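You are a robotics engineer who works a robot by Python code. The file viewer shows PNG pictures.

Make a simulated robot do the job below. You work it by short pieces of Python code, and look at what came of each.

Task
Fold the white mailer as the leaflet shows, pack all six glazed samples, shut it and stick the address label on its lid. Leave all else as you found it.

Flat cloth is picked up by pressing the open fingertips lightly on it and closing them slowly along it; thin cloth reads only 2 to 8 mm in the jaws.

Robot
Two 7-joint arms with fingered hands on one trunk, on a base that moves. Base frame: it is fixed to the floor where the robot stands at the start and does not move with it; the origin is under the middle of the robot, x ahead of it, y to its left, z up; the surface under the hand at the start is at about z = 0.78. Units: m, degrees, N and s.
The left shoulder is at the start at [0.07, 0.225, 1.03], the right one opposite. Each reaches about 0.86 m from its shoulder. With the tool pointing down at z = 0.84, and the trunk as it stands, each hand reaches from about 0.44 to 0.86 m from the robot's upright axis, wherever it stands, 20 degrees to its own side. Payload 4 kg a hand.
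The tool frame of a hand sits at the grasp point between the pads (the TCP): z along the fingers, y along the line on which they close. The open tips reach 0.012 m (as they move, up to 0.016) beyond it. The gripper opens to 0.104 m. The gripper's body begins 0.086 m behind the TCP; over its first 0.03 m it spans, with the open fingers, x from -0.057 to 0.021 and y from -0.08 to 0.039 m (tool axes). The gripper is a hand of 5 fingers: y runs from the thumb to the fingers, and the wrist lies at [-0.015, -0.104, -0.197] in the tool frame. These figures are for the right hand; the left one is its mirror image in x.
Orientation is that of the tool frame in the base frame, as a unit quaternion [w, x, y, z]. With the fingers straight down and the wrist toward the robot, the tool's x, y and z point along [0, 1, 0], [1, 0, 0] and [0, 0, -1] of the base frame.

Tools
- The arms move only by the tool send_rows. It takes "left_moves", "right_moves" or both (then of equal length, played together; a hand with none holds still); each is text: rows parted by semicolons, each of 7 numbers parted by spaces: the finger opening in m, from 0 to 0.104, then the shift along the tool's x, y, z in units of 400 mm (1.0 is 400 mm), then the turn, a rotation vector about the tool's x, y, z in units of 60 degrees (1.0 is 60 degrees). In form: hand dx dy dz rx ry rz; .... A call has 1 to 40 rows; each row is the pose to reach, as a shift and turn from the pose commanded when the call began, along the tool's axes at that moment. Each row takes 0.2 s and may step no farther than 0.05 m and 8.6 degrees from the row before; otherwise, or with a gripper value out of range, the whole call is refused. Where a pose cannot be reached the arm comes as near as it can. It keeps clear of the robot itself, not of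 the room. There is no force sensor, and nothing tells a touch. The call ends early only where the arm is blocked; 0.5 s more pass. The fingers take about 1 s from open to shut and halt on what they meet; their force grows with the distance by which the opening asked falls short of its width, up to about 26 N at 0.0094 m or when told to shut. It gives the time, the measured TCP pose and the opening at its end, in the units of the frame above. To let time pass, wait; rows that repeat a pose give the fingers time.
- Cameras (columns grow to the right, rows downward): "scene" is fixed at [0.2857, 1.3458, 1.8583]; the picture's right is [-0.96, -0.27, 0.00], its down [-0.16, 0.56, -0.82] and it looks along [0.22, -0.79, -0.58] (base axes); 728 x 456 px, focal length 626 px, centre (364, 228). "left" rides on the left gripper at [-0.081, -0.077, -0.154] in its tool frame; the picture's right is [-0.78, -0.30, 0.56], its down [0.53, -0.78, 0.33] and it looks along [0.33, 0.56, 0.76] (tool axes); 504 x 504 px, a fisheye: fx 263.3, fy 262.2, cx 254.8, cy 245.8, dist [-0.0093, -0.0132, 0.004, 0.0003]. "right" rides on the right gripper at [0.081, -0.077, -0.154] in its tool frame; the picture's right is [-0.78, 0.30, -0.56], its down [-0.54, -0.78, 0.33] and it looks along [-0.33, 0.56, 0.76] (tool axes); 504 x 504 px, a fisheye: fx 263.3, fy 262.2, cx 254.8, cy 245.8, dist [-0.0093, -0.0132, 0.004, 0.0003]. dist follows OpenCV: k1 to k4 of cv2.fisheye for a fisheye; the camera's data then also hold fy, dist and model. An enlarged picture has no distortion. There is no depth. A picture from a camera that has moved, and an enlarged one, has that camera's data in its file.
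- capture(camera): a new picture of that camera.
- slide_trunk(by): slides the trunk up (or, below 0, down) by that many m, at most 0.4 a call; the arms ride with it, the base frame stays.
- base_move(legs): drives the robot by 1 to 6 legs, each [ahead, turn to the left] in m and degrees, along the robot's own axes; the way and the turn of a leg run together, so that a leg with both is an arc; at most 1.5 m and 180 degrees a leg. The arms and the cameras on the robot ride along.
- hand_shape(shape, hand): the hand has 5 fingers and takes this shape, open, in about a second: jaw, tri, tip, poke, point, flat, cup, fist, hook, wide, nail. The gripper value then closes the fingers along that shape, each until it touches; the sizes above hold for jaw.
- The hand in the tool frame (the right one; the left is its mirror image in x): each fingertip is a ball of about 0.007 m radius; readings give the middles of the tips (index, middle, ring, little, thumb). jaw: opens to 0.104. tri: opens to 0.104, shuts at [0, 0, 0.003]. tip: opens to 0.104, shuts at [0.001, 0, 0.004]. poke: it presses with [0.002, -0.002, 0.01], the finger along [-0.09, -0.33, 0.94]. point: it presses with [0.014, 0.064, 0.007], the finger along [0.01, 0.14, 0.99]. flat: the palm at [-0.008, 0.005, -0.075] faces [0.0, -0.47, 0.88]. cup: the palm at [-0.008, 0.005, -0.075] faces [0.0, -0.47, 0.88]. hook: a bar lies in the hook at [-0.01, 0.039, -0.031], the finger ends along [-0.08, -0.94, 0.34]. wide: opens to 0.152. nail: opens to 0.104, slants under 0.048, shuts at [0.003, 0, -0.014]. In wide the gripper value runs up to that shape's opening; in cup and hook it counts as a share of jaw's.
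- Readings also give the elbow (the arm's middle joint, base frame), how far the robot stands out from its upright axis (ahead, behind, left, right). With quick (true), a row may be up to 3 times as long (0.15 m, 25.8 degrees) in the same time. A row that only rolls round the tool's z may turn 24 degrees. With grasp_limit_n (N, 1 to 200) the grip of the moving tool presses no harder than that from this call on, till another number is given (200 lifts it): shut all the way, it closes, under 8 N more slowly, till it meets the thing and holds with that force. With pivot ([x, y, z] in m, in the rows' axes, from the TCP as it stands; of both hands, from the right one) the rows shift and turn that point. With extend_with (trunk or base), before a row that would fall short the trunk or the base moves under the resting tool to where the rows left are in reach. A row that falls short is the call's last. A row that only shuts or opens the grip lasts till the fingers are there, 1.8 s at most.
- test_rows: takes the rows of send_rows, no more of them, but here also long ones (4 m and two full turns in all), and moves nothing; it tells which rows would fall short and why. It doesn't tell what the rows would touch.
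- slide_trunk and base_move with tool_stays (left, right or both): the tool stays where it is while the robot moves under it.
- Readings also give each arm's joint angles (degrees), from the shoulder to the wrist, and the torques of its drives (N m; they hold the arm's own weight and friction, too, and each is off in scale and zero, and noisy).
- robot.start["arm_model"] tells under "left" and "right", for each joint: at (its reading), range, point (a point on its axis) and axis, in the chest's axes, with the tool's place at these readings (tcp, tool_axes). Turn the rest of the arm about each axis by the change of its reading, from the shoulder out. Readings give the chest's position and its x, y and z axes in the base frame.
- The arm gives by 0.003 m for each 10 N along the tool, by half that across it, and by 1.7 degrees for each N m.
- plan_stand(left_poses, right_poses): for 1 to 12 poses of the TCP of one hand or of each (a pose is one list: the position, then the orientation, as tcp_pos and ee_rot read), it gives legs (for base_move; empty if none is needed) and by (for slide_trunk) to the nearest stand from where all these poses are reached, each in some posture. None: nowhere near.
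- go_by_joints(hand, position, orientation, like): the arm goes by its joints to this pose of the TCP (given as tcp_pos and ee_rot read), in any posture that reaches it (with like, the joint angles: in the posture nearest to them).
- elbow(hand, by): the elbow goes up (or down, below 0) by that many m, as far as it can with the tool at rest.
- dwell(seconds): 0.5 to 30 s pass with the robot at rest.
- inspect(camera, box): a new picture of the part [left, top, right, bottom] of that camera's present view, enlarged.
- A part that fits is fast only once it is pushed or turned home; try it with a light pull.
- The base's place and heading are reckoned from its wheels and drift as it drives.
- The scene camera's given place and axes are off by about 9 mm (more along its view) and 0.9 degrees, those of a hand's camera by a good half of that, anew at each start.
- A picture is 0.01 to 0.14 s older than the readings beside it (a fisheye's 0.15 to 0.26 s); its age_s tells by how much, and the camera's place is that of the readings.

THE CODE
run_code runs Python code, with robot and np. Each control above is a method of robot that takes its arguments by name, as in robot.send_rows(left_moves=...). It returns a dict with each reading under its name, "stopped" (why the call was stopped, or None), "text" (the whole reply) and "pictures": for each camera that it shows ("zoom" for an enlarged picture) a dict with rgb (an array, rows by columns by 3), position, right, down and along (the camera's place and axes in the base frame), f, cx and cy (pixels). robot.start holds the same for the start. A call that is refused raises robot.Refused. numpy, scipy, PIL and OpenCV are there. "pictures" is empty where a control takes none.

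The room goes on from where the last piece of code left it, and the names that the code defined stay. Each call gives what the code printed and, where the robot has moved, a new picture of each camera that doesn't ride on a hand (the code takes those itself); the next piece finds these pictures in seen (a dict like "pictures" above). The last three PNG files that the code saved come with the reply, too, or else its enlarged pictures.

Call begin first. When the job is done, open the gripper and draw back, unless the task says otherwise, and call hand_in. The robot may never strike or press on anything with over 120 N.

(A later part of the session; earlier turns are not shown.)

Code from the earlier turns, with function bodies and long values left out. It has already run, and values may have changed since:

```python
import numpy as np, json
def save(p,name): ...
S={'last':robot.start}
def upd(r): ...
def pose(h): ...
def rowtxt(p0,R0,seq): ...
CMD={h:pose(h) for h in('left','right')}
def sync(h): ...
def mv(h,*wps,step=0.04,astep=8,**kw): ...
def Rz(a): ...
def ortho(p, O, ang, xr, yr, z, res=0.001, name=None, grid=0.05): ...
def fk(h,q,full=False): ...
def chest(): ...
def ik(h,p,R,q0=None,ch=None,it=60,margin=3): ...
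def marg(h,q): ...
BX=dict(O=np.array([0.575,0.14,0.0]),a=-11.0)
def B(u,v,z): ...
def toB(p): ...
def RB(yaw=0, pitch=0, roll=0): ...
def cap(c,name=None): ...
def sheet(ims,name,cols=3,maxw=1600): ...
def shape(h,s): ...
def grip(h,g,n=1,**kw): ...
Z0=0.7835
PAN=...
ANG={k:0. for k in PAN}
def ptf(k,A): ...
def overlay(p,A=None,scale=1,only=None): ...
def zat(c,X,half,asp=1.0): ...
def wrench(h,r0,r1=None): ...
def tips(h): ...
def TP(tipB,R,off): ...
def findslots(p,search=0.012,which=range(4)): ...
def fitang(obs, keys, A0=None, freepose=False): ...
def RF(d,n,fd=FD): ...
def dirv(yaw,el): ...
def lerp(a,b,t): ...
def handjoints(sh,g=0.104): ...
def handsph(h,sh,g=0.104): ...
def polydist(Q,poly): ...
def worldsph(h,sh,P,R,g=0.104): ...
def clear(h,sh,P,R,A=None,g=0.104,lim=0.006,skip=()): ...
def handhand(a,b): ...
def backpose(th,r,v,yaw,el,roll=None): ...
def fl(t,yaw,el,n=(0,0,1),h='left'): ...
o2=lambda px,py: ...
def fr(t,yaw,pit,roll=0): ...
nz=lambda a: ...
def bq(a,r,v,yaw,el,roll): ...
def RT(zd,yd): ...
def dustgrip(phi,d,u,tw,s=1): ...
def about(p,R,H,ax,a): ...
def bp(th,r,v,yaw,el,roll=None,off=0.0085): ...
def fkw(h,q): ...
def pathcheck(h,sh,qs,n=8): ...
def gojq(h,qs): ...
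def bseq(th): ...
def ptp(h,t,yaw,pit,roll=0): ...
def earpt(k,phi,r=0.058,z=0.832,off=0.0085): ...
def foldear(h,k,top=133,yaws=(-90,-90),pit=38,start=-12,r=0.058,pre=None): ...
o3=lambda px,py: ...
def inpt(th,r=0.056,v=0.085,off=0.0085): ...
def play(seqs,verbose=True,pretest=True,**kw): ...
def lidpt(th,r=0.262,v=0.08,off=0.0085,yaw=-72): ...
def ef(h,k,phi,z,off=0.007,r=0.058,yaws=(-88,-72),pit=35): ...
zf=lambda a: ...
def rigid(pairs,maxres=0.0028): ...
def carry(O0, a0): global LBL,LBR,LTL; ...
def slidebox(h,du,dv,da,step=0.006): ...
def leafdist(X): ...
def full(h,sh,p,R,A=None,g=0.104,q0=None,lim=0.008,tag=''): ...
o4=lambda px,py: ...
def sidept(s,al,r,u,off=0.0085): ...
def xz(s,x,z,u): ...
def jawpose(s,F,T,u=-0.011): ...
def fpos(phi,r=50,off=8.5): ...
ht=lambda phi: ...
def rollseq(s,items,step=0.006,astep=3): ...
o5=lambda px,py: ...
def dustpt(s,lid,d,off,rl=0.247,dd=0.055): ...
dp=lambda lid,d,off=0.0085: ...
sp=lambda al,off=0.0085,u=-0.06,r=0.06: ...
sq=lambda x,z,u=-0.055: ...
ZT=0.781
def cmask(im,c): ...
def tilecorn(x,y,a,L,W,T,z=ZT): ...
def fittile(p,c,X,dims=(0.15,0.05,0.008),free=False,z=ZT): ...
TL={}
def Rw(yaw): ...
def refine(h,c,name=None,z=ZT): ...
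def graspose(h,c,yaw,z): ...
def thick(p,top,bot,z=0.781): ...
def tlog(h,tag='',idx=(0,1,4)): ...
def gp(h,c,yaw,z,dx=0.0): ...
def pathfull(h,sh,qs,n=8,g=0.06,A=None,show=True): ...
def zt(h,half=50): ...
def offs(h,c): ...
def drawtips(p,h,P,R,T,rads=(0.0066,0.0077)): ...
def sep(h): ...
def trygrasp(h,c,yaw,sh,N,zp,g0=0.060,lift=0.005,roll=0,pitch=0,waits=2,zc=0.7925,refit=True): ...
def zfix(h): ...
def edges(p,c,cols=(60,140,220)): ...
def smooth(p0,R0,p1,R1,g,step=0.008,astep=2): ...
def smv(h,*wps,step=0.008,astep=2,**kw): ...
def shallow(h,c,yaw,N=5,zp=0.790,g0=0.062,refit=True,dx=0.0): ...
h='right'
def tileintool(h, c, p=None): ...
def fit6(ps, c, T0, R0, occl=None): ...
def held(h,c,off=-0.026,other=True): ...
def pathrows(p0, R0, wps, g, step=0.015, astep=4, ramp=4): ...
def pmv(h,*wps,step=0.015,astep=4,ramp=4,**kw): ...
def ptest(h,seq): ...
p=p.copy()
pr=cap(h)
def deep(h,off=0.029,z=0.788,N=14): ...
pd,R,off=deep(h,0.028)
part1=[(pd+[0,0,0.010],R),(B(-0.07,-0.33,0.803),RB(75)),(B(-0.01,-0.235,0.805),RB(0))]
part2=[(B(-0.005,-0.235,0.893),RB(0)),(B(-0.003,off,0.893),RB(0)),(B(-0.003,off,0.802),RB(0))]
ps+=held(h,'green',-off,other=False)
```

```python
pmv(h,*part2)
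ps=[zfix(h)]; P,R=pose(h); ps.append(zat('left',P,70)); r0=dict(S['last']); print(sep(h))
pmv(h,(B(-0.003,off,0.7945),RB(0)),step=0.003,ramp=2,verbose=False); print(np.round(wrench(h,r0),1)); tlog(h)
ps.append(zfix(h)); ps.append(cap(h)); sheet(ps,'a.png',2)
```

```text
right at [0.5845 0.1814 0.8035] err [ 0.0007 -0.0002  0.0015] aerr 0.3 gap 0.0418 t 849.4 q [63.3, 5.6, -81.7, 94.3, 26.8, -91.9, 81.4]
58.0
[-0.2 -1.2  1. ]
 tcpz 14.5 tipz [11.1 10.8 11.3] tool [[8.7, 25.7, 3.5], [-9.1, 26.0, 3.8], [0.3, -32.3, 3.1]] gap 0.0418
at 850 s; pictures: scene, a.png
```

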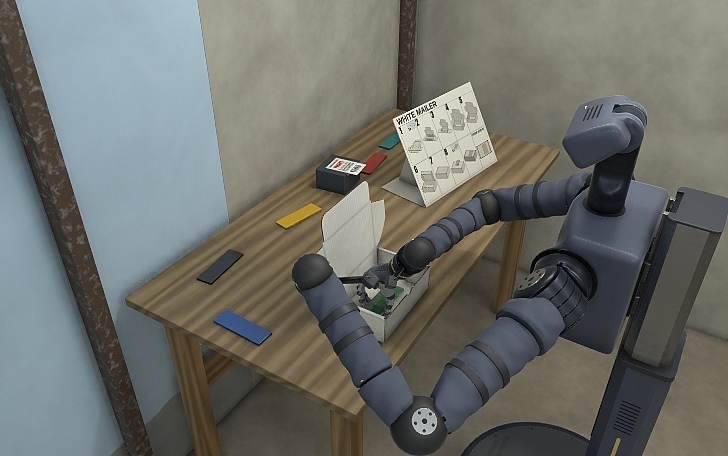

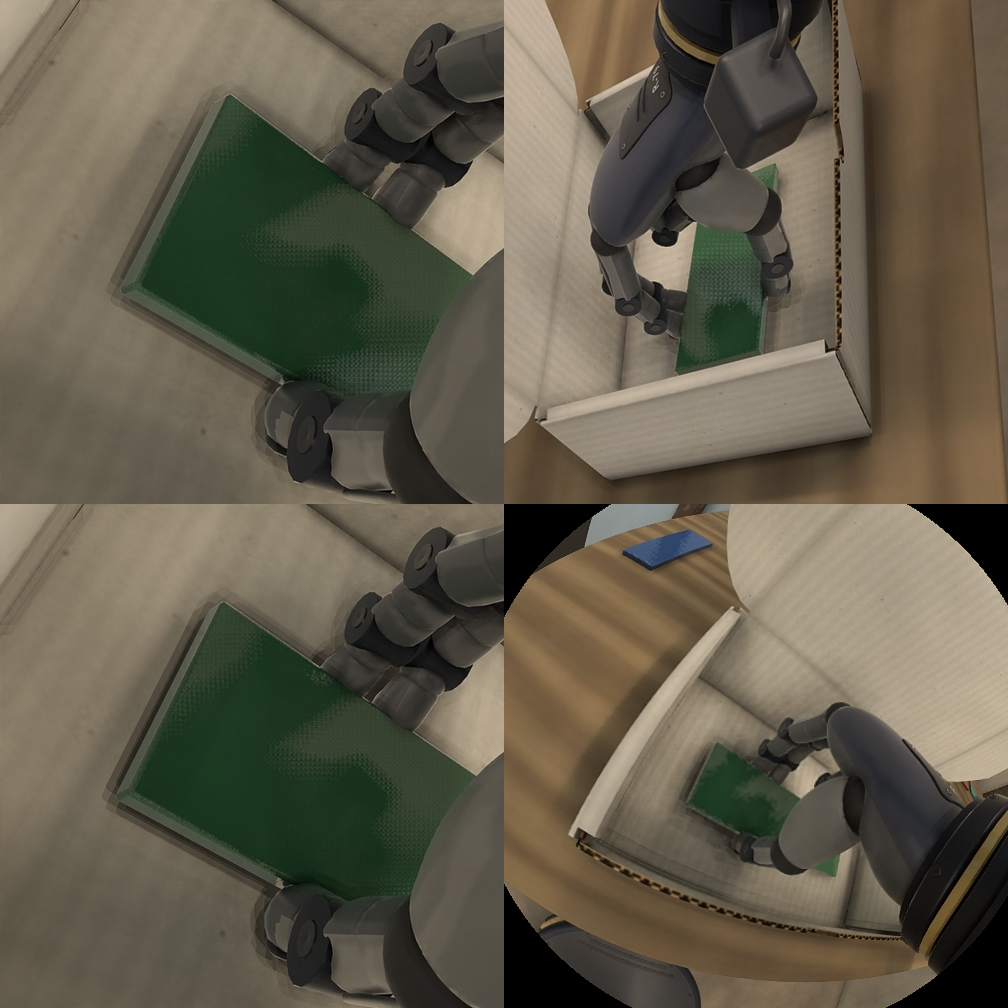

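```python
mv(h,(B(-0.003,off,0.7925),RB(0)),verbose=False); print(np.round(wrench(h,r0),1))
grip(h,0.060,4,verbose=False,grasp_limit_n=200)
mv(h,(B(-0.003,off,0.82),RB(0)),(B(-0.01,0.0,0.91),RB(0)),step=0.02,verbose=False)
upd(robot.dwell(seconds=0.5))
p=zat(h,B(0,0,0.79),105); x,im=fittile(p,'green',np.r_[B(0,0,0)[:2],0],dims=(0.1495,0.0495,0.003),z=0.789); TL['green']=x
print(toB(np.r_[x[:2],0]),x[2]-BX['a']); sheet([{'rgb':im},cap('left')],'a.png',2)
```

```text
[-0.8 -2.6  4.9]
green [ 0.5754  0.1544 72.2785] med px 0.4
[-0.0039 -0.0005  0.    ] 87.79756322495356
at 856 s; pictures: scene, a.png
```

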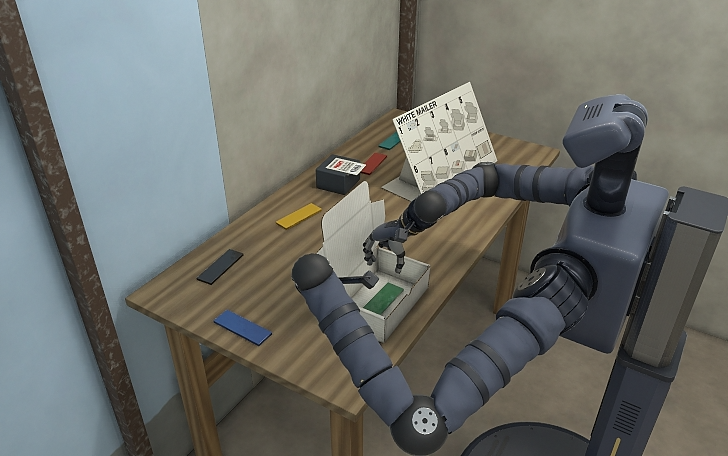

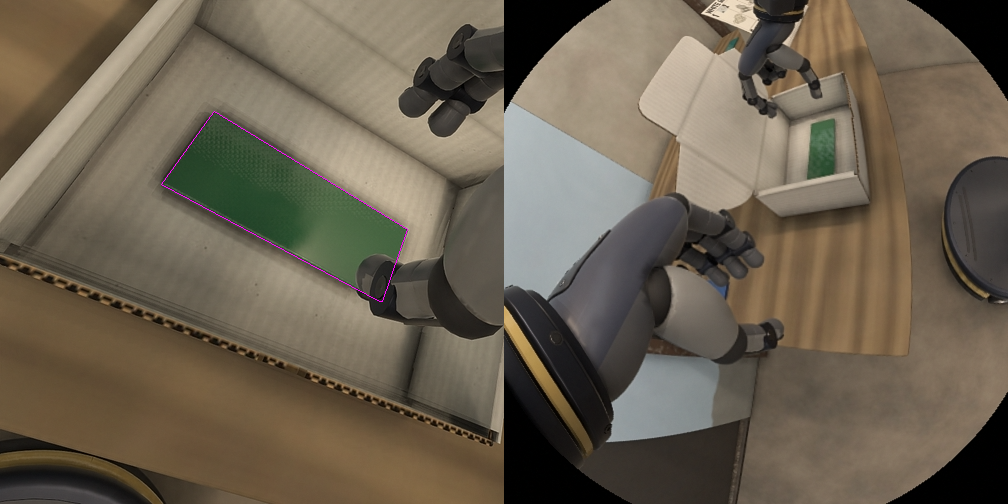

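```python
def armclear(pts,A=None):
    fa=np.linspace(pts[3],pts[5],10); ua=np.linspace(pts[1],pts[3],8); W=np.vstack([fa,ua]); r=np.r_[np.linspace(0.062,0.046,10),np.full(8,0.062)]
    Wb=np.array([toB(w) for w in W]); Wb[:,2]-=Z0; best=(9,None)
    for k in PAN:
        Rk,t=ptf(k,A or ANG); d=(polydist((Wb-t)@Rk,PAN[k][3])-r).min()
        if d<best[0]: best=(d,k)
    return round(best[0]*1000),best[1],round((leafdist(W)-r).min()*1000)
def plan(h,P,R,ch,q0=None,sh='tri',g=0.062,tag='',A=None):
    q,e,a,pts=ik(h,P,R,q0,ch); N,C,r=handsph(h,sh,g); W=P+C@R.T; c=clear(h,sh,P,R,A,g,0.04); c.pop('table',None)
    print(tag,np.round(toB(P),3),np.round(q).astype(int),'UNREACH %.3f'%e if e>0.001 else 'm%d'%marg(h,q),'arm(box,leaf)',armclear(pts,A),'handleaf %d'%((leafdist(W)-r).min()*1000),'elb',np.round(toB(pts[3]),2),c); return q
def CH(u,v,z,yaw=0): return (B(u,v,z),Rz(BX['a']+yaw))
for z in (1.15,1.22):
    ch=CH(-0.22,-0.05,z); print(z); q=None
    for u,v,yw in [(0.245,0.264,-92),(0.03,0.25,-90),(0.466,0.11,5),(0.42,0.23,-20),(0.3,0.25,-70),(0.2,0.25,-90)]: q=plan('left',B(u,v,0.792),RB(yw),ch,q)
    q=None
    for u,v,yw in [(0.424,-0.217,-12),(0.28,-0.28,0),(0.15,-0.32,10),(0.03,-0.33,30)]: q=plan('right',B(u,v,0.792),RB(yw),ch,q)
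```

```text
1.15
 [0.245 0.264 0.792] [ 31  56 -34  89  98 -81 -77] m33 arm(box,leaf) (174, 'dL', 717) handleaf 697 elb [-0.04  0.44  0.99] {}
 [0.03  0.25  0.792] [ -3 101 -42 129 119 -33 -87] m14 arm(box,leaf) (144, 'dL', 717) handleaf 672 elb [-0.13  0.5   1.2 ] {}
 [0.466 0.11  0.792] [ 46  17 -39  73  17 -72  37] m40 arm(box,leaf) (11, 'dL', 584) handleaf 524 elb [0.09 0.26 0.94] {}
 [0.42  0.23  0.792] [ 40  39 -35  81  50 -61   0] m53 arm(box,leaf) (111, 'dL', 717) handleaf 665 elb [0.03 0.37 0.96] {}
 [0.3   0.25  0.792] [ 33  53 -35  87  90 -70 -57] m44 arm(box,leaf) (164, 'dL', 717) handleaf 706 elb [-0.02  0.43  0.99] {}
 [0.2   0.25  0.792] [ 23  64 -34 101 100 -73 -72] m41 arm(box,leaf) (159, 'dL', 717) handleaf 677 elb [-0.07  0.47  1.01] {}
 [ 0.424 -0.217  0.792] [ 63  33 -78  85  33 -70  70] m45 arm(box,leaf) (137, 'dR', 65) handleaf 260 elb [ 0.11 -0.44  1.02] {}
 [ 0.28  -0.28   0.792] [ 54  59 -78 118  30 -65  70] m25 arm(box,leaf) (99, 'dR', 93) handleaf 159 elb [ 0.   -0.55  1.04] {}
 [ 0.15  -0.32   0.792] [ 42  82 -80 138  19 -52  70] m6 arm(box,leaf) (136, 'dR', 155) handleaf 113 elb [-0.1 -0.6  1.1] {}
 [ 0.03  -0.33   0.792] [  44  100 -101  141    2  -21   62] UNREACH 0.021 arm(box,leaf) (228, 'dR', 185) handleaf 124 elb [-0.18 -0.6   1.18] {}
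1.22
 [0.245 0.264 0.792] [ 27  51 -35  81  93 -78 -84] m37 arm(box,leaf) (168, 'dL', 740) handleaf 697 elb [-0.04  0.42  1.03] {}
 [0.03  0.25  0.792] [-19  86 -28 121 106 -36 -84] m23 arm(box,leaf) (144, 'dL', 739) handleaf 672 elb [-0.14  0.5   1.19] {}
 [0.466 0.11  0.792] [ 40  12 -34  64  11 -62  33] m34 arm(box,leaf) (-15, 'dL', 584) handleaf 524 elb [0.07 0.23 0.98] {}
 [0.42  0.23  0.792] [ 35  33 -32  72  47 -54  -6] m56 arm(box,leaf) (95, 'dL', 739) handleaf 665 elb [0.02 0.35 1.  ] {}
 [0.3   0.25  0.792] [ 28  47 -34  79  87 -67 -65] m47 arm(box,leaf) (155, 'dL', 740) handleaf 706 elb [-0.03  0.41  1.02] {}
 [0.2   0.25  0.792] [ 18  57 -34  94  95 -71 -78] m44 arm(box,leaf) (156, 'dL', 740) handleaf 677 elb [-0.08  0.45  1.05] {}
 [ 0.424 -0.217  0.792] [ 58  29 -80  77  28 -62  72] m52 arm(box,leaf) (133, 'dR', 93) handleaf 260 elb [ 0.1  -0.42  1.06] {}
 [ 0.28  -0.28   0.792] [ 47  55 -81 110  21 -58  73] m33 arm(box,leaf) (99, 'dR', 105) handleaf 159 elb [ 0.   -0.53  1.08] {}
 [ 0.15  -0.32   0.792] [ 34  75 -82 128   7 -47  76] m15 arm(box,leaf) (136, 'dR', 156) handleaf 113 elb [-0.09 -0.59  1.14] {}
 [ 0.03  -0.33   0.792] [ 19  90 -86 136 -20 -30  80] m8 arm(box,leaf) (217, 'dR', 209) handleaf 124 elb [-0.14 -0.6   1.2 ] {}
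at 856 s; pictures: none, as the robot has not moved
```

```python
mv('right',(B(-0.04,-0.05,0.93),RB(0)),(B(-0.04,-0.30,0.93),RB(10)),verbose=True)
mv('left',(B(-0.06,0.29,0.93),RB(-90)))
shape('left','tri')
print(toB(S['last']['right_elbow']),toB(S['last']['left_elbow']))
upd(robot.slide_trunk(by=0.07)); sync('left'); sync('right')
ch=CH(-0.22,-0.05,1.19); d=Rz(BX['a'])@[0.30,0,0]
for h in ('left','right'): plan(h,CMD[h][0]+d,CMD[h][1],ch)
print(toB(chest()[0]),S['last']['robot x, y, heading'])
```

```text
right at [ 0.4583 -0.1246  0.9288] err [-0.0021 -0.0001 -0.0012] aerr 0.4 gap 0.0577 t 858.0 q [68.0, 68.7, -63.7, 128.6, 60.1, -73.9, 49.0]
left at [0.5994 0.4488 0.9307] err [ 0.0004 -0.0005  0.0007] aerr 0.2 gap 0.039 t 859.3 q [40.2, 62.2, -20.7, 95.9, 105.4, -99.1, -63.0]
[-0.3238 -0.5786  1.0792] [-0.3246  0.462   1.01  ]
 [0.241 0.29  0.999] [ 51  67 -37  95 111 -92 -65] m23 arm(box,leaf) (224, 'tuck', 730) handleaf 732 elb [-0.03  0.47  1.11] {}
 [ 0.259 -0.3    0.999] [ 70  70 -66 129  61 -73  49] m15 arm(box,leaf) (224, 'tuck', 173) handleaf 158 elb [-0.03 -0.58  1.15] {}
[-0.5179 -0.0522  1.1874] [0.062, 0.2458, -15.9]
at 862 s; pictures: scene
```

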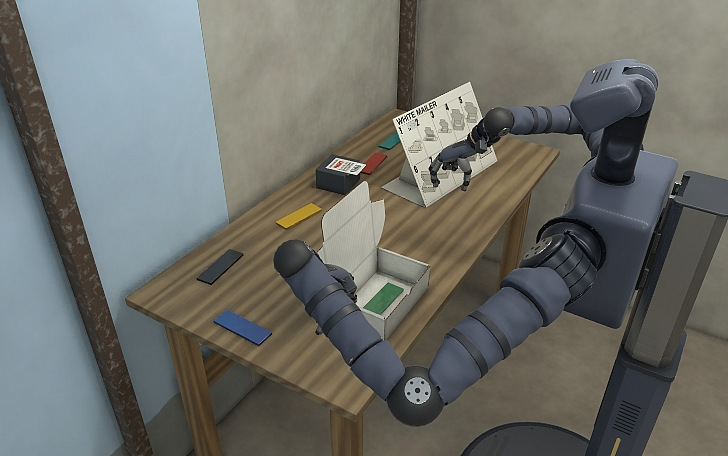

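```python
r=upd(robot.base_move(legs=[[0.30,0]])); sync('left'); sync('right'); print(r['stopped'],toB(chest()[0]),r['robot x, y, heading'])
upd(robot.dwell(seconds=0.5)); pl=cap('left'); pr=cap('right')
sheet([{'rgb':overlay(pl,scale=1.5)},{'rgb':overlay(pr,scale=1.5)}],'a.png',2)
```

```text
None [-0.2141 -0.0569  1.1877] [0.3534, 0.1597, -16.3]
at 864 s; pictures: scene, a.png
```

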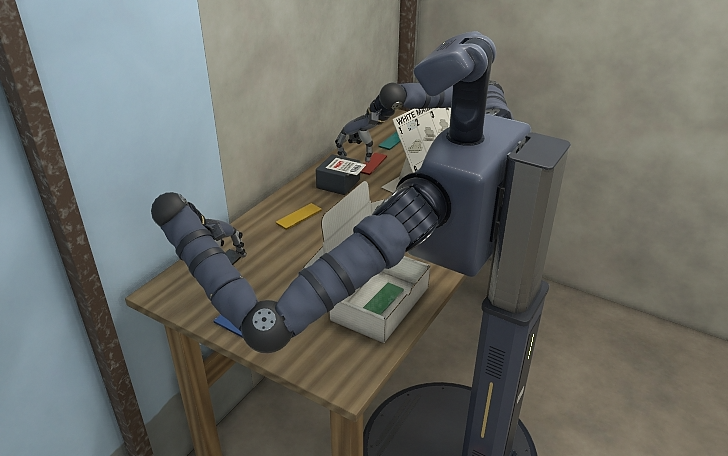

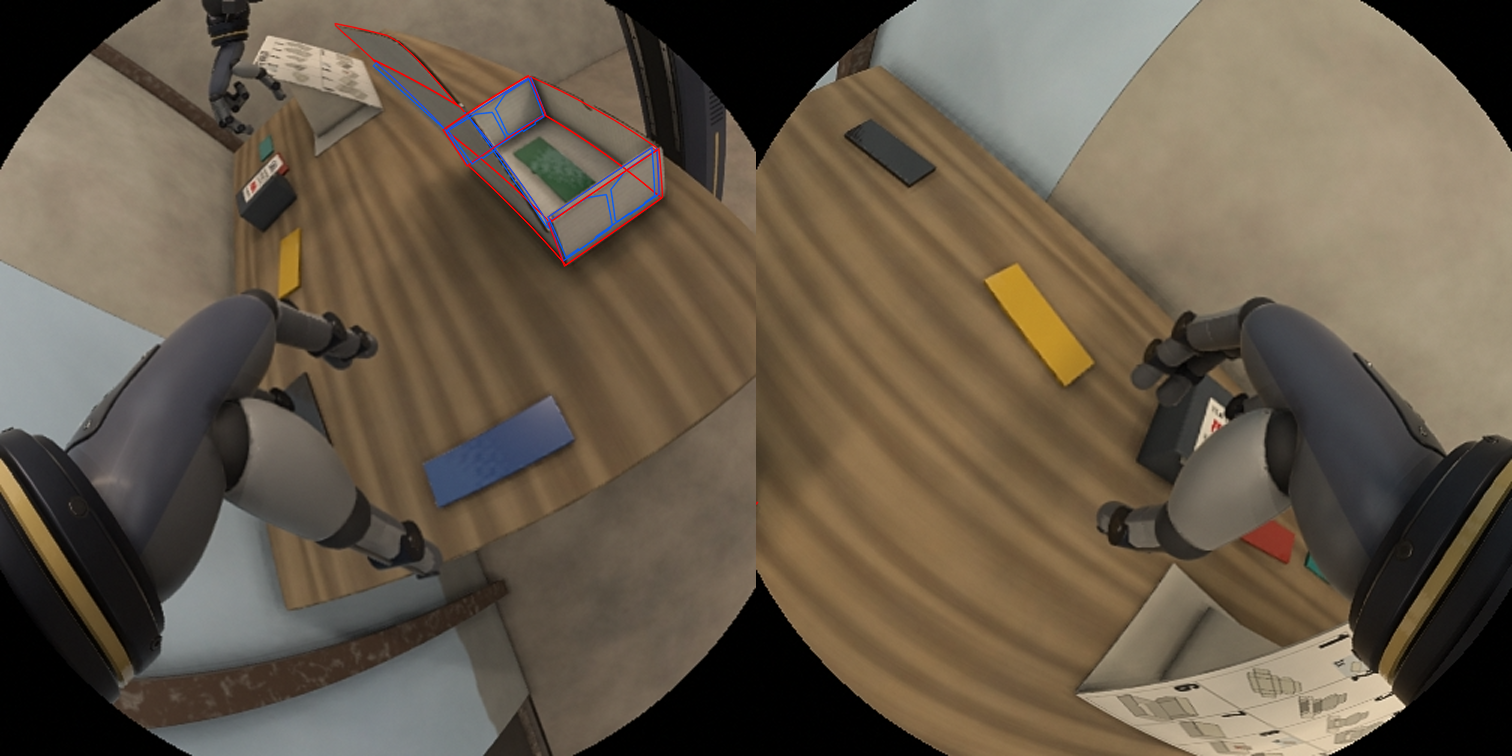

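```python
ims=[]
for h,c in [('left','blue'),('right','yellow'),('right','black')]:
    p=zat(h,np.r_[TL[c][:2],0.787],60 if c!='black' else 45)
    x,im=fittile(p,c,TL[c],dims=(0.1495,0.0495,0.003),z=ZT+0.005); TL[c]=x; print(toB(np.r_[x[:2],0]),x[2]-BX['a']); ims.append({'rgb':im})
sheet(ims,'a.png',3)
ortho(pl,BX['O'],BX['a'],(-0.2,0.6),(-0.1,0.5),0.781,0.001,'o.png',0.05);
```

```text
blue [  0.8845   0.3394 -17.5032] med px 0.6
[0.2445 0.2604 0.    ] -1.984168038251628
yellow [ 0.9225 -0.1696 62.2821] med px 1.0
[ 0.4172 -0.2198  0.    ] 77.801109441591
black [ 1.0482  0.1303 79.3898] med px 0.8
[0.4582 0.1028 0.    ] 94.90882332570399
at 864 s; pictures: a.png, o.png
```

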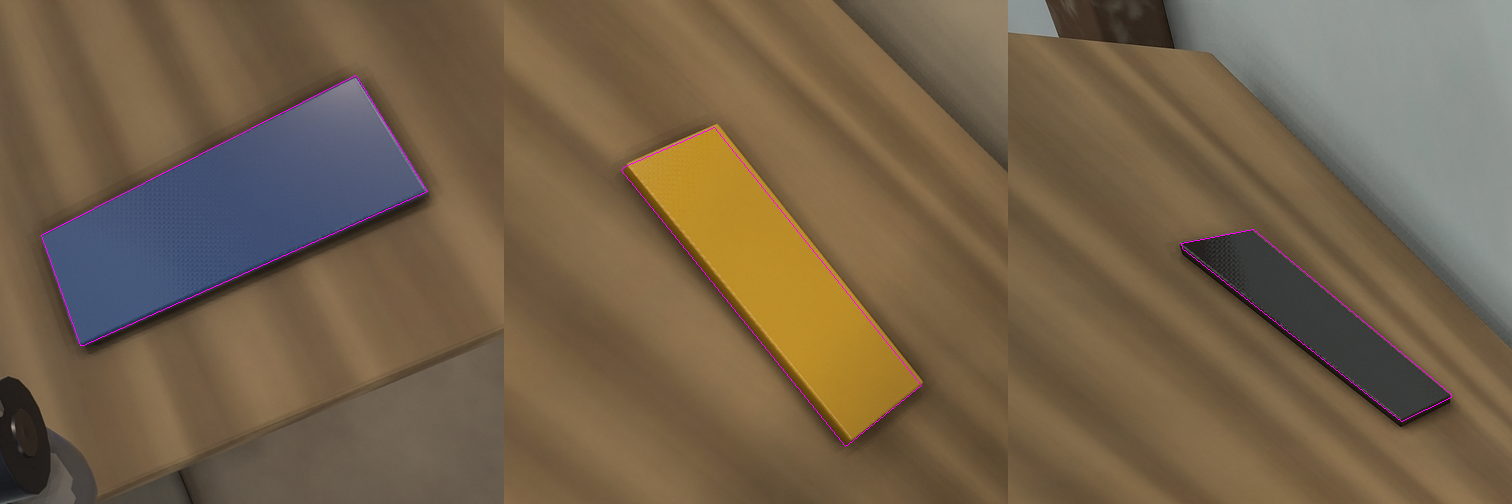

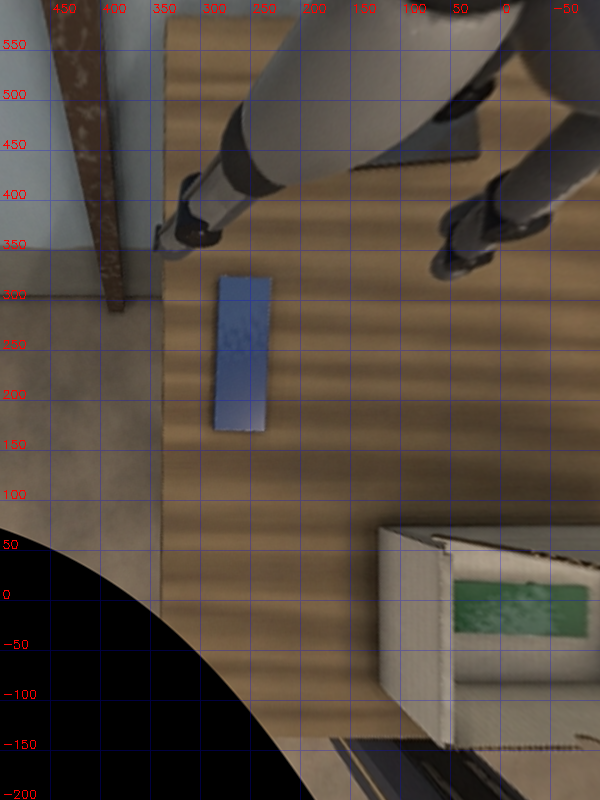

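```python
h='left'; q=None
for u in (0.245,0.1,0.0,-0.05): q=plan(h,B(u,0.245,0.792),RB(-90),chest(),q)
shallow(h,'blue',-90)
ims=[zfix(h)]
p,R=CMD[h]; p=p.copy(); p[2]=0.7935
pmv(h,(p,R),(B(0.15,0.245,0.7935),RB(-90)),(B(-0.04,0.245,0.7935),RB(-90)),step=0.010,astep=3)
ims.append(zfix(h)); print(sep(h)); sheet(ims,'a.png',2)
```

```text
[0.245 0.245 0.792] [ 26  54 -33  89  94 -77 -77] m37 arm(box,leaf) (157, 'dL', 721) handleaf 679 elb [-0.04  0.43  1.01] {}
 [0.1   0.245 0.792] [ -8  78 -22 116 103 -53 -77] m28 arm(box,leaf) (129, 'dL', 721) handleaf 664 elb [-0.13  0.49  1.11] {}
 [-0.     0.245  0.792] [-11 100 -46 129 119 -24 -94] m15 arm(box,leaf) (152, 'dL', 721) handleaf 671 elb [-0.12  0.5   1.23] {}
 [-0.05   0.245  0.792] [   3  103  -68  133  120  -18 -102] m10 arm(box,leaf) (179, 'dL', 721) handleaf 680 elb [-0.14  0.49  1.25] {}
blue [  0.8804   0.3385 -17.5108] med px 0.7
down tcpz 10.6 tipz [7.2 7.  7.1] tool [[-8.2, 37.5, 3.4], [9.1, 38.1, 3.6], [0.8, -38.7, 3.5]] gap 0.0636
   F [-1.8  1.2  4.4]
shut tcpz 11.6 tipz [6.5 8.3 8.9] tool [[-8.0, 29.2, 5.1], [8.9, 31.2, 3.3], [0.3, -35.0, 2.7]] gap 0.0476
   F [-0.7 -0.8  4.3] sep 64.2
left at [0.6055 0.3989 0.7979] err [-0.0008 -0.0017  0.0044] aerr 0.5 gap 0.0366 t 878.2 q [-16.0, 105.9, -50.1, 133.4, 132.9, -14.7, -111.2]
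48.5
at 878 s; pictures: scene, a.png
```

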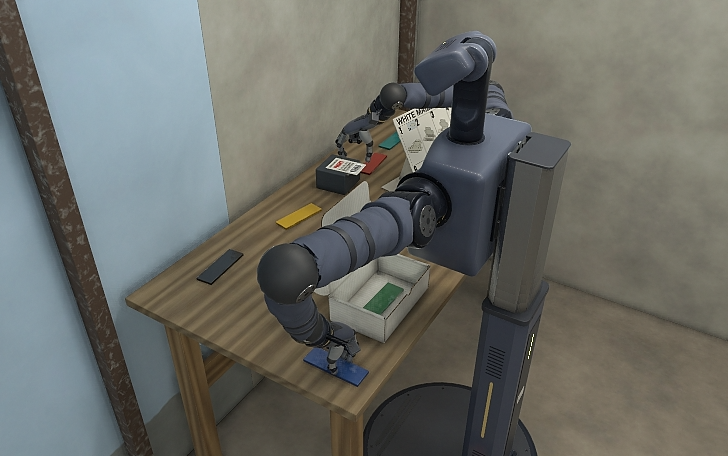

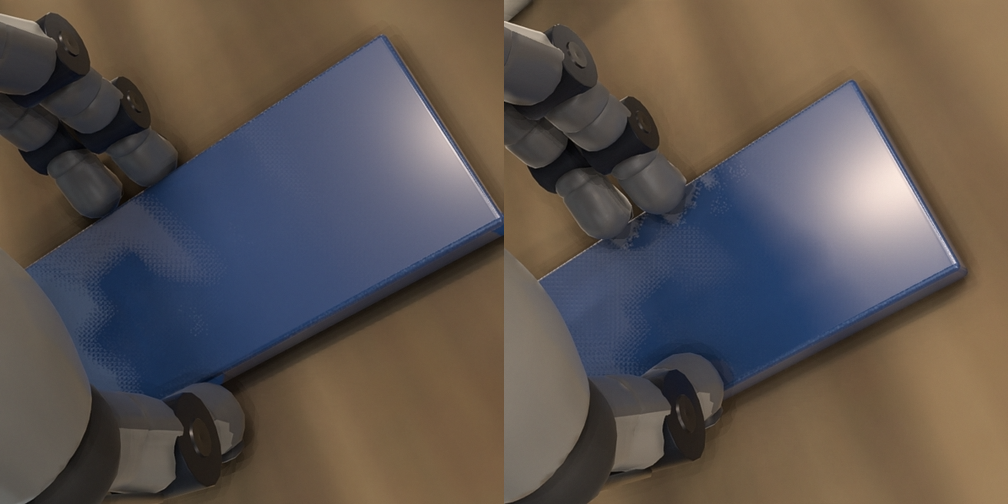

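```python
grip(h,0.062,3,verbose=False,grasp_limit_n=200)
mv(h,(B(-0.03,0.245,0.84),RB(-90)),verbose=False)
TL['blue'][:2]=B(-0.033,0.245,0)[:2]; TL['blue']=refine(h,'blue'); print(toB(np.r_[TL['blue'][:2],0]))
mv(h,(B(0.10,0.245,0.85),RB(-90)),(B(0.28,0.25,0.86),RB(-75)),(B(0.42,0.23,0.86),RB(-10)))
q=None
for P,R in [gp(h,'black',0,0.85,dx=-0.045),gp(h,'black',0,0.792,dx=-0.045),gp(h,'black',0,0.792,dx=0)]: q=plan(h,P,R,chest(),q)
print(toB(S['last']['left_elbow']))
```

```text
blue [  0.6015   0.4031 -15.3148] med px 0.9
[-0.0453  0.2461  0.    ]
left at [1.0433 0.2643 0.8612] err [-0.0022  0.0012  0.0012] aerr 0.6 gap 0.0612 t 886.2 q [40.0, 41.9, -35.5, 88.1, 43.4, -65.8, 16.8]
 [0.454 0.148 0.85 ] [ 47  27 -42  80  25 -73  38] m42 arm(box,leaf) (47, 'dL', 619) handleaf 555 elb [0.08 0.3  0.99] {}
 [0.454 0.148 0.792] [ 43  26 -45  74  23 -65  39] m48 arm(box,leaf) (36, 'dL', 619) handleaf 557 elb [0.07 0.3  0.98] {}
 [0.458 0.103 0.792] [ 45  21 -47  72  20 -66  43] m43 arm(box,leaf) (12, 'dL', 576) handleaf 515 elb [0.09 0.27 0.98] {}
[0.0285 0.3774 1.0039]
at 886 s; pictures: scene, 1413_zoom.png
```

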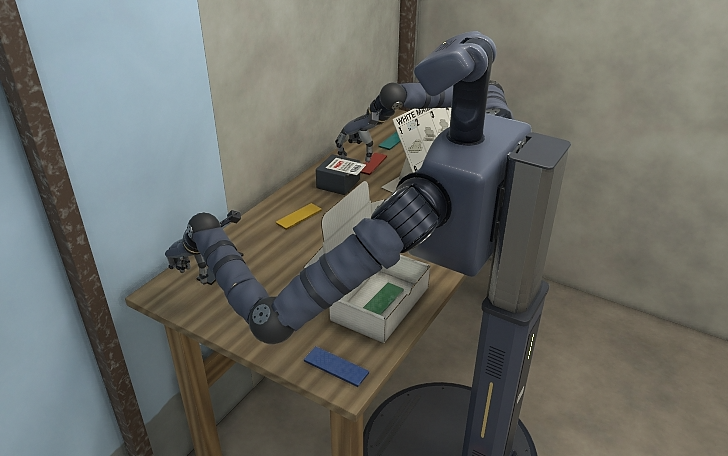

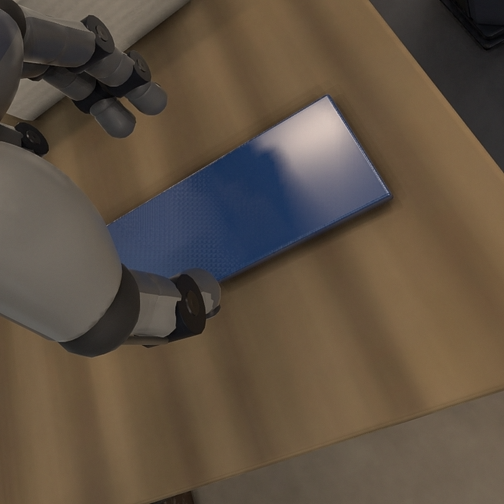

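```python
def armnow(h):
    c,C=chest(); pts=fk(h,S['last'][h+'_joint angles'],True)[2]@C.T+c; return armclear(pts),np.round(toB(pts[3]),3)
upd(robot.dwell(seconds=0.5))
p=zat(h,np.r_[TL['black'][:2],0.787],90); x,im=fittile(p,'black',TL['black'],dims=(0.1495,0.0495,0.003),z=ZT+0.005); print(toB(np.r_[x[:2],0]),x[2]-BX['a'])
save({'rgb':im},'a.png')
```

```text
black [ 1.0459  0.1289 79.3307] med px 0.6
[0.4563 0.1009 0.    ] 94.84978145407487
at 887 s; pictures: scene, a.png
```

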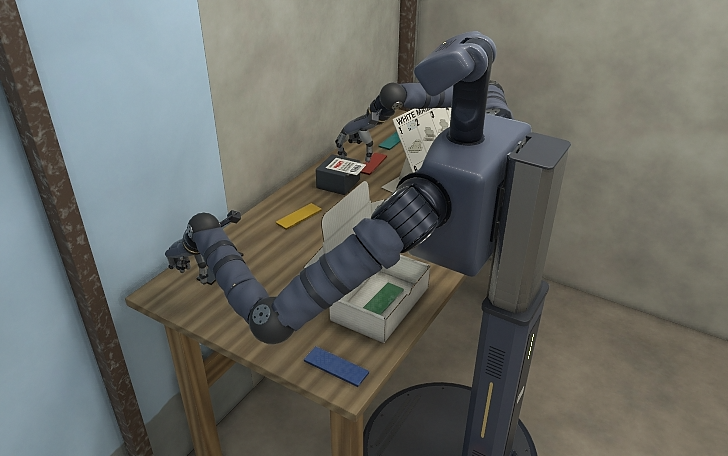

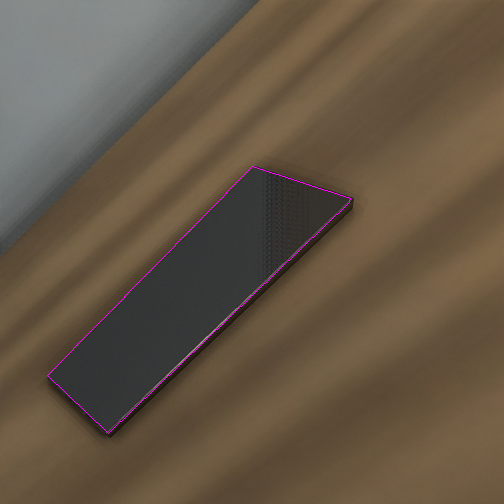

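```python
TL['black']=x
pg,Rg=gp(h,'black',0,0.85,dx=-0.05)
mv(h,(pg+(CMD[h][0]-pg)*0.4,Rg),verbose=False); print(armnow(h))
mv(h,(pg,Rg),verbose=False); print(armnow(h))
assert armnow(h)[0][0]>25
shallow(h,'black',0,refit=False,dx=-0.05); print(armnow(h))
p,R=CMD[h]; p=p.copy(); p[2]=0.7925
pmv(h,(p,R),(p+R[:,0]*0.11,R),step=0.010,astep=3); print(sep(h)); ims=[zfix(h)]
grip(h,0.062,3,verbose=False,grasp_limit_n=200)
TL['black'][:2]+=R[:2,0]*0.11
mv(h,(CMD[h][0]+[0,0,0.02],R),verbose=False)
shallow(h,'black',0,refit=False); ims.append(zfix(h)); sheet(ims,'a.png',2); print(armnow(h),toB(CMD[h][0]))
```

```text
((64, 'dL', 651), array([0.06 , 0.331, 0.988]))
((44, 'dL', 619), array([0.077, 0.304, 0.986]))
down tcpz 11.1 tipz [6.9 7.6 8. ] tool [[-8.9, 37.8, 4.3], [8.3, 38.4, 3.6], [0.4, -39.6, 3.0]] gap 0.0612
   F [ 2.6 -0.2  0.9]
shut tcpz 10.8 tipz [6.2 6.6 7.7] tool [[-8.2, 29.0, 4.7], [9.1, 29.9, 4.3], [-0.2, -32.1, 3.0]] gap 0.046
   F [ 0.4 -0.2  1.5] sep 61.1
((34, 'dL', 622), array([0.067, 0.296, 0.97 ]))
left at [1.0751 0.2861 0.7926] err [-0.0014 -0.0007  0.0001] aerr 0.3 gap 0.0454 t 896.1 q [38.4, 36.9, -36.8, 75.9, 32.3, -59.5, 28.0]
61.1
down tcpz 10.3 tipz [6.3 6.  7.6] tool [[-9.5, 38.4, 4.1], [8.4, 37.7, 4.3], [-0.5, -38.4, 2.6]] gap 0.0623
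   F [0.2 0.6 1. ]
shut tcpz 10.3 tipz [6.6 5.8 7.1] tool [[-9.3, 28.2, 3.9], [9.1, 27.5, 4.6], [-0.1, -33.4, 3.0]] gap 0.0453
   F [-3.   0.5  2.7] sep 61.6
((70, 'dL', 680), array([0.051, 0.333, 0.979])) [0.4482 0.2106 0.79  ]
at 903 s; pictures: scene, a.png
```

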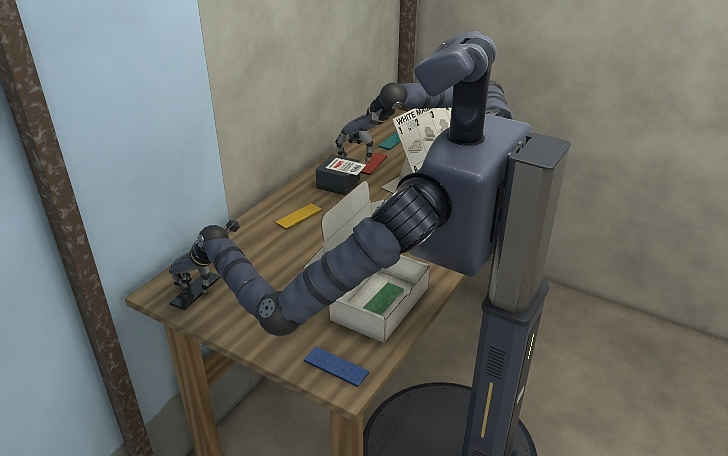

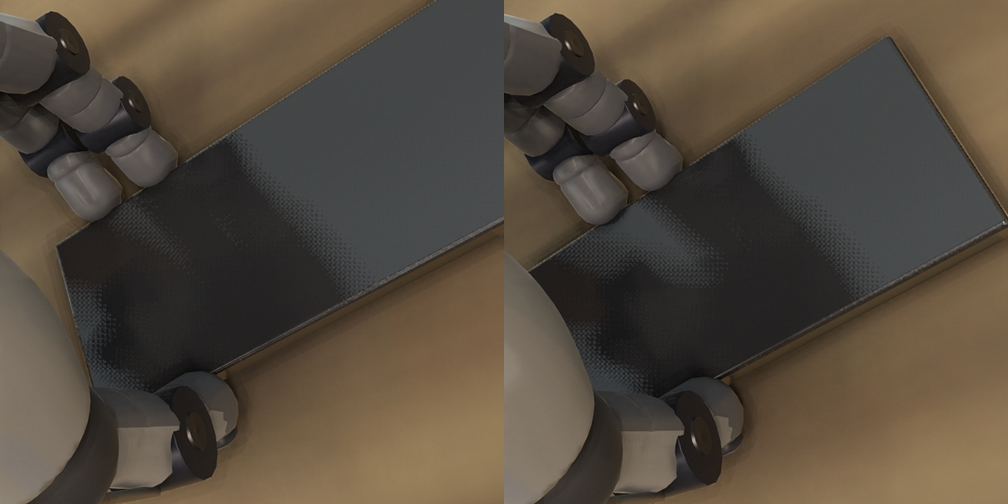

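```python
p,R=CMD[h]; p=p.copy(); p[2]=0.792
pmv(h,(p,R),(B(0.38,0.225,0.792),RB(-30)),(B(0.26,0.245,0.792),RB(-90)),(B(0.14,0.245,0.7915),RB(-90)),step=0.010,astep=3); print(sep(h)); ims=[zfix(h)]
grip(h,0.062,3,verbose=False,grasp_limit_n=200)
TL['black']=np.r_[pose(h)[0][:2],BX['a']]
mv(h,(B(0.16,0.26,0.90),RB(-90)),verbose=False)
h='right'; q=None
for P,R in [gp(h,'yellow',0,0.85),gp(h,'yellow',0,0.792),(B(0.28,-0.28,0.792),RB(10)),(B(0.2,-0.31,0.792),RB(30)),(B(0.12,-0.32,0.792),RB(45))]: q=plan(h,P,R,chest(),q)
pg,Rg=gp(h,'yellow',0,0.85)
mv(h,(pg+[0,0,0.08],Rg),verbose=False); print(armnow(h))
shallow(h,'yellow',0); print(armnow(h)); ims.append(zfix(h)); sheet(ims,'a.png',2)
```

```text
left at [0.7789 0.3515 0.793 ] err [-0.0008 -0.0009  0.0015] aerr 0.3 gap 0.0436 t 913.6 q [11.7, 74.8, -38.0, 110.1, 103.7, -56.9, -75.7]
60.8
 [ 0.417 -0.22   0.85 ] [ 63  33 -75  88  33 -74  70] m40 arm(box,leaf) (150, 'dR', 78) handleaf 254 elb [ 0.11 -0.45  1.06] {}
 [ 0.417 -0.22   0.792] [ 58  31 -76  83  28 -68  71] m47 arm(box,leaf) (133, 'dR', 75) handleaf 255 elb [ 0.1  -0.44  1.04] {}
 [ 0.28  -0.28   0.792] [ 50  58 -78 113  29 -54  60] m30 arm(box,leaf) (116, 'dR', 91) handleaf 142 elb [-0.   -0.55  1.07] {}
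 [ 0.2   -0.31   0.792] [ 46  73 -82 122  37 -36  38] m21 arm(box,leaf) (154, 'dR', 101) handleaf 100 elb [-0.07 -0.59  1.11] {}
 [ 0.12  -0.32   0.792] [ 41  84 -85 129  44 -25  18] m14 arm(box,leaf) (185, 'dR', 121) handleaf 110 elb [-0.12 -0.61  1.15] {}
((182, 'dR', 86), array([ 0.116, -0.455,  1.095]))
yellow [ 0.9222 -0.1683 63.0123] med px 1.8
down tcpz 11.3 tipz [8.1 7.5 8.3] tool [[9.1, 38.5, 3.4], [-8.2, 38.1, 3.9], [0.1, -37.9, 2.9]] gap 0.0604
   F [-0.7 -1.4  2.2]
shut tcpz 11.2 tipz [7.8 8.  8.1] tool [[8.6, 29.4, 3.5], [-7.8, 30.0, 3.3], [-0.1, -31.5, 3.0]] gap 0.0469
   F [-1.4 -1.1  1.7] sep 60.9
((132, 'dR', 77), array([ 0.101, -0.435,  1.04 ]))
at 925 s; pictures: scene, a.png
```

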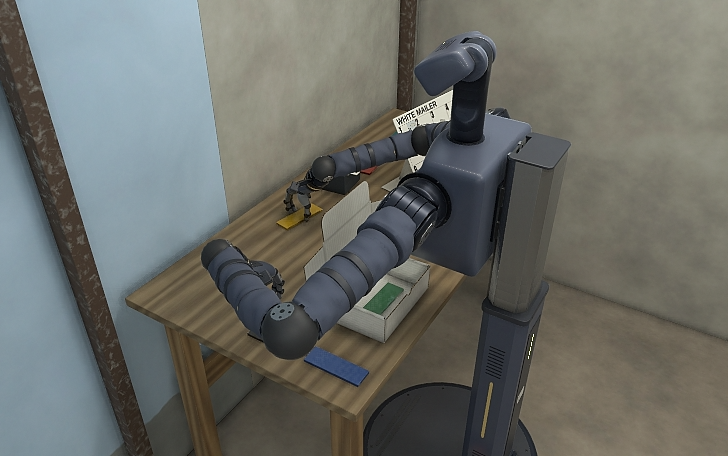

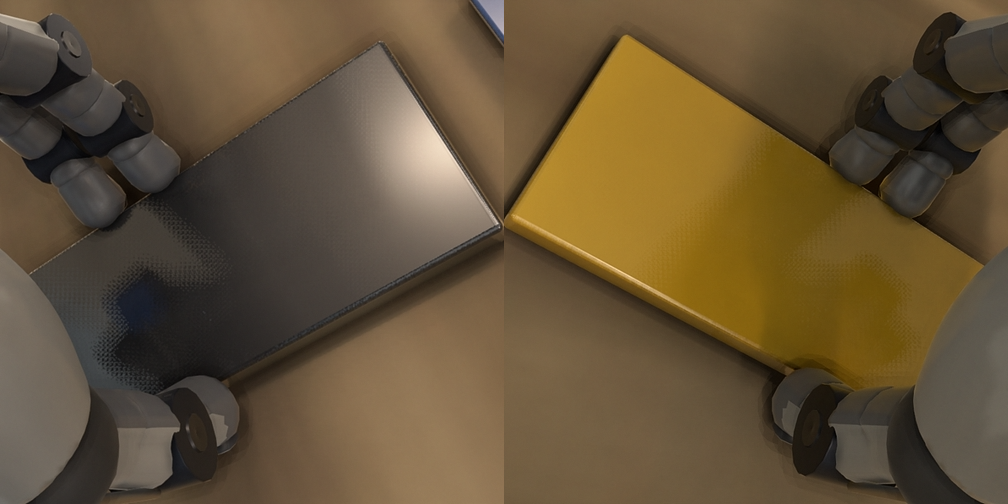

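```python
p,R=CMD[h]; p=p.copy(); p[2]=0.7915
pmv(h,(p,R),(B(0.30,-0.27,0.7915),RB(10)),(B(0.21,-0.305,0.7915),RB(35)),(B(0.14,-0.31,0.7915),RB(55)),step=0.010,astep=3); print(sep(h),armnow(h)); ims=[zfix(h)]
grip(h,0.062,3,verbose=False,grasp_limit_n=200)
TL['yellow']=np.r_[pose(h)[0][:2],BX['a']+55-90]
q=None
for P,R in [(B(0.16,-0.31,0.87),RB(55)),(B(0.3,-0.31,0.93),RB(10)),(B(0.40,-0.36,0.98),RB(-30)),(B(0.42,-0.42,1.0),RB(-50)),(B(0.42,-0.5,1.0),RB(-70))]: q=plan(h,P,R,chest(),q)
```

```text
right at [ 0.6309 -0.1805  0.7926] err [-0.0003  0.0018  0.0011] aerr 0.2 gap 0.0457 t 932.0 q [56.1, 80.1, -95.7, 124.4, 65.6, -25.3, -7.4]
59.5 ((181, 'dR', 99), array([-0.091, -0.603,  1.145]))
 [ 0.16 -0.31  0.87] [ 62  84 -86 129  80 -37 -13] m15 arm(box,leaf) (199, 'dR', 117) handleaf 114 elb [-0.1  -0.61  1.16] {}
 [ 0.3  -0.31  0.93] [ 69  66 -77 119  53 -62  49] m25 arm(box,leaf) (200, 'dR', 119) handleaf 135 elb [-0.01 -0.57  1.14] {}
 [ 0.4  -0.36  0.98] [ 80  51 -79  97  49 -85  75] m30 arm(box,leaf) (258, 'dR', 104) handleaf 157 elb [ 0.07 -0.53  1.15] {}
 [ 0.42 -0.42  1.  ] [ 88  49 -86  86  52 -90  86] m24 arm(box,leaf) (260, 'dR', 111) handleaf 144 elb [ 0.08 -0.52  1.18] {}
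 [ 0.42 -0.5   1.  ] [ 93  49 -93  74  55 -93  94] m22 arm(box,leaf) (263, 'dR', 107) handleaf 126 elb [ 0.08 -0.52  1.2 ] {}
at 934 s; pictures: scene, 1485_zoom.png
```

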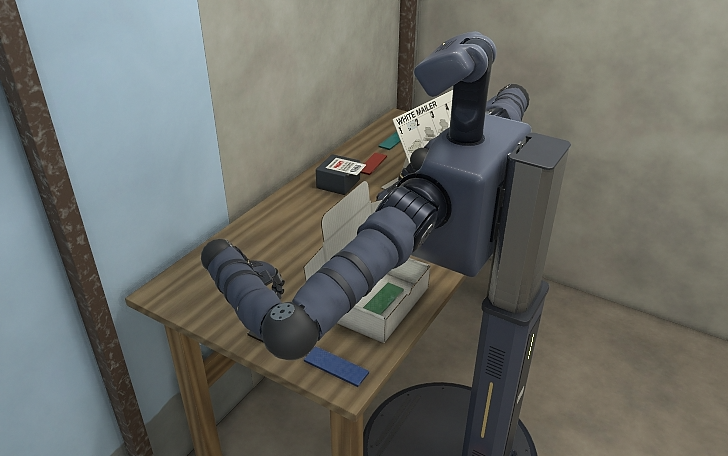

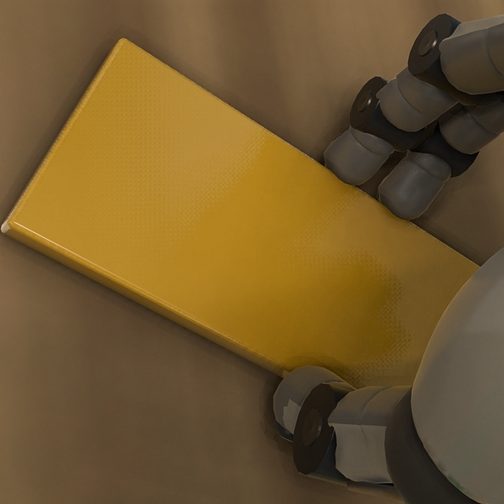

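```python
mv(h,(B(0.15,-0.31,0.87),RB(55)),(B(0.3,-0.31,0.93),RB(10)),(B(0.40,-0.36,0.98),RB(-30)),verbose=False); print(armnow(h))
upd(robot.dwell(seconds=0.5)); pa=cap(h); za=zat(h,B(0.42,-0.47,0.85),90)
mv(h,(B(0.42,-0.50,1.0),RB(-70))); print(armnow(h))
upd(robot.dwell(seconds=0.5)); pb=cap(h); zb=zat(h,B(0.42,-0.47,0.85),110)
sheet([pa,za,pb,zb],'a.png',2)
ortho(pb,BX['O'],BX['a'],(-0.2,0.65),(-1.2,-0.3),0.781,0.001,'o.png',0.05);
```

```text
((261, 'dR', 108), array([ 0.07 , -0.527,  1.16 ]))
right at [ 0.8479 -0.4398  1.0012] err [-0.0023  0.0005  0.0012] aerr 0.3 gap 0.0612 t 938.9 q [83.2, 48.9, -77.5, 75.1, 46.6, -97.4, 90.6]
((260, 'dR', 95), array([ 0.079, -0.518,  1.171]))
at 939 s; pictures: scene, a.png, o.png
```

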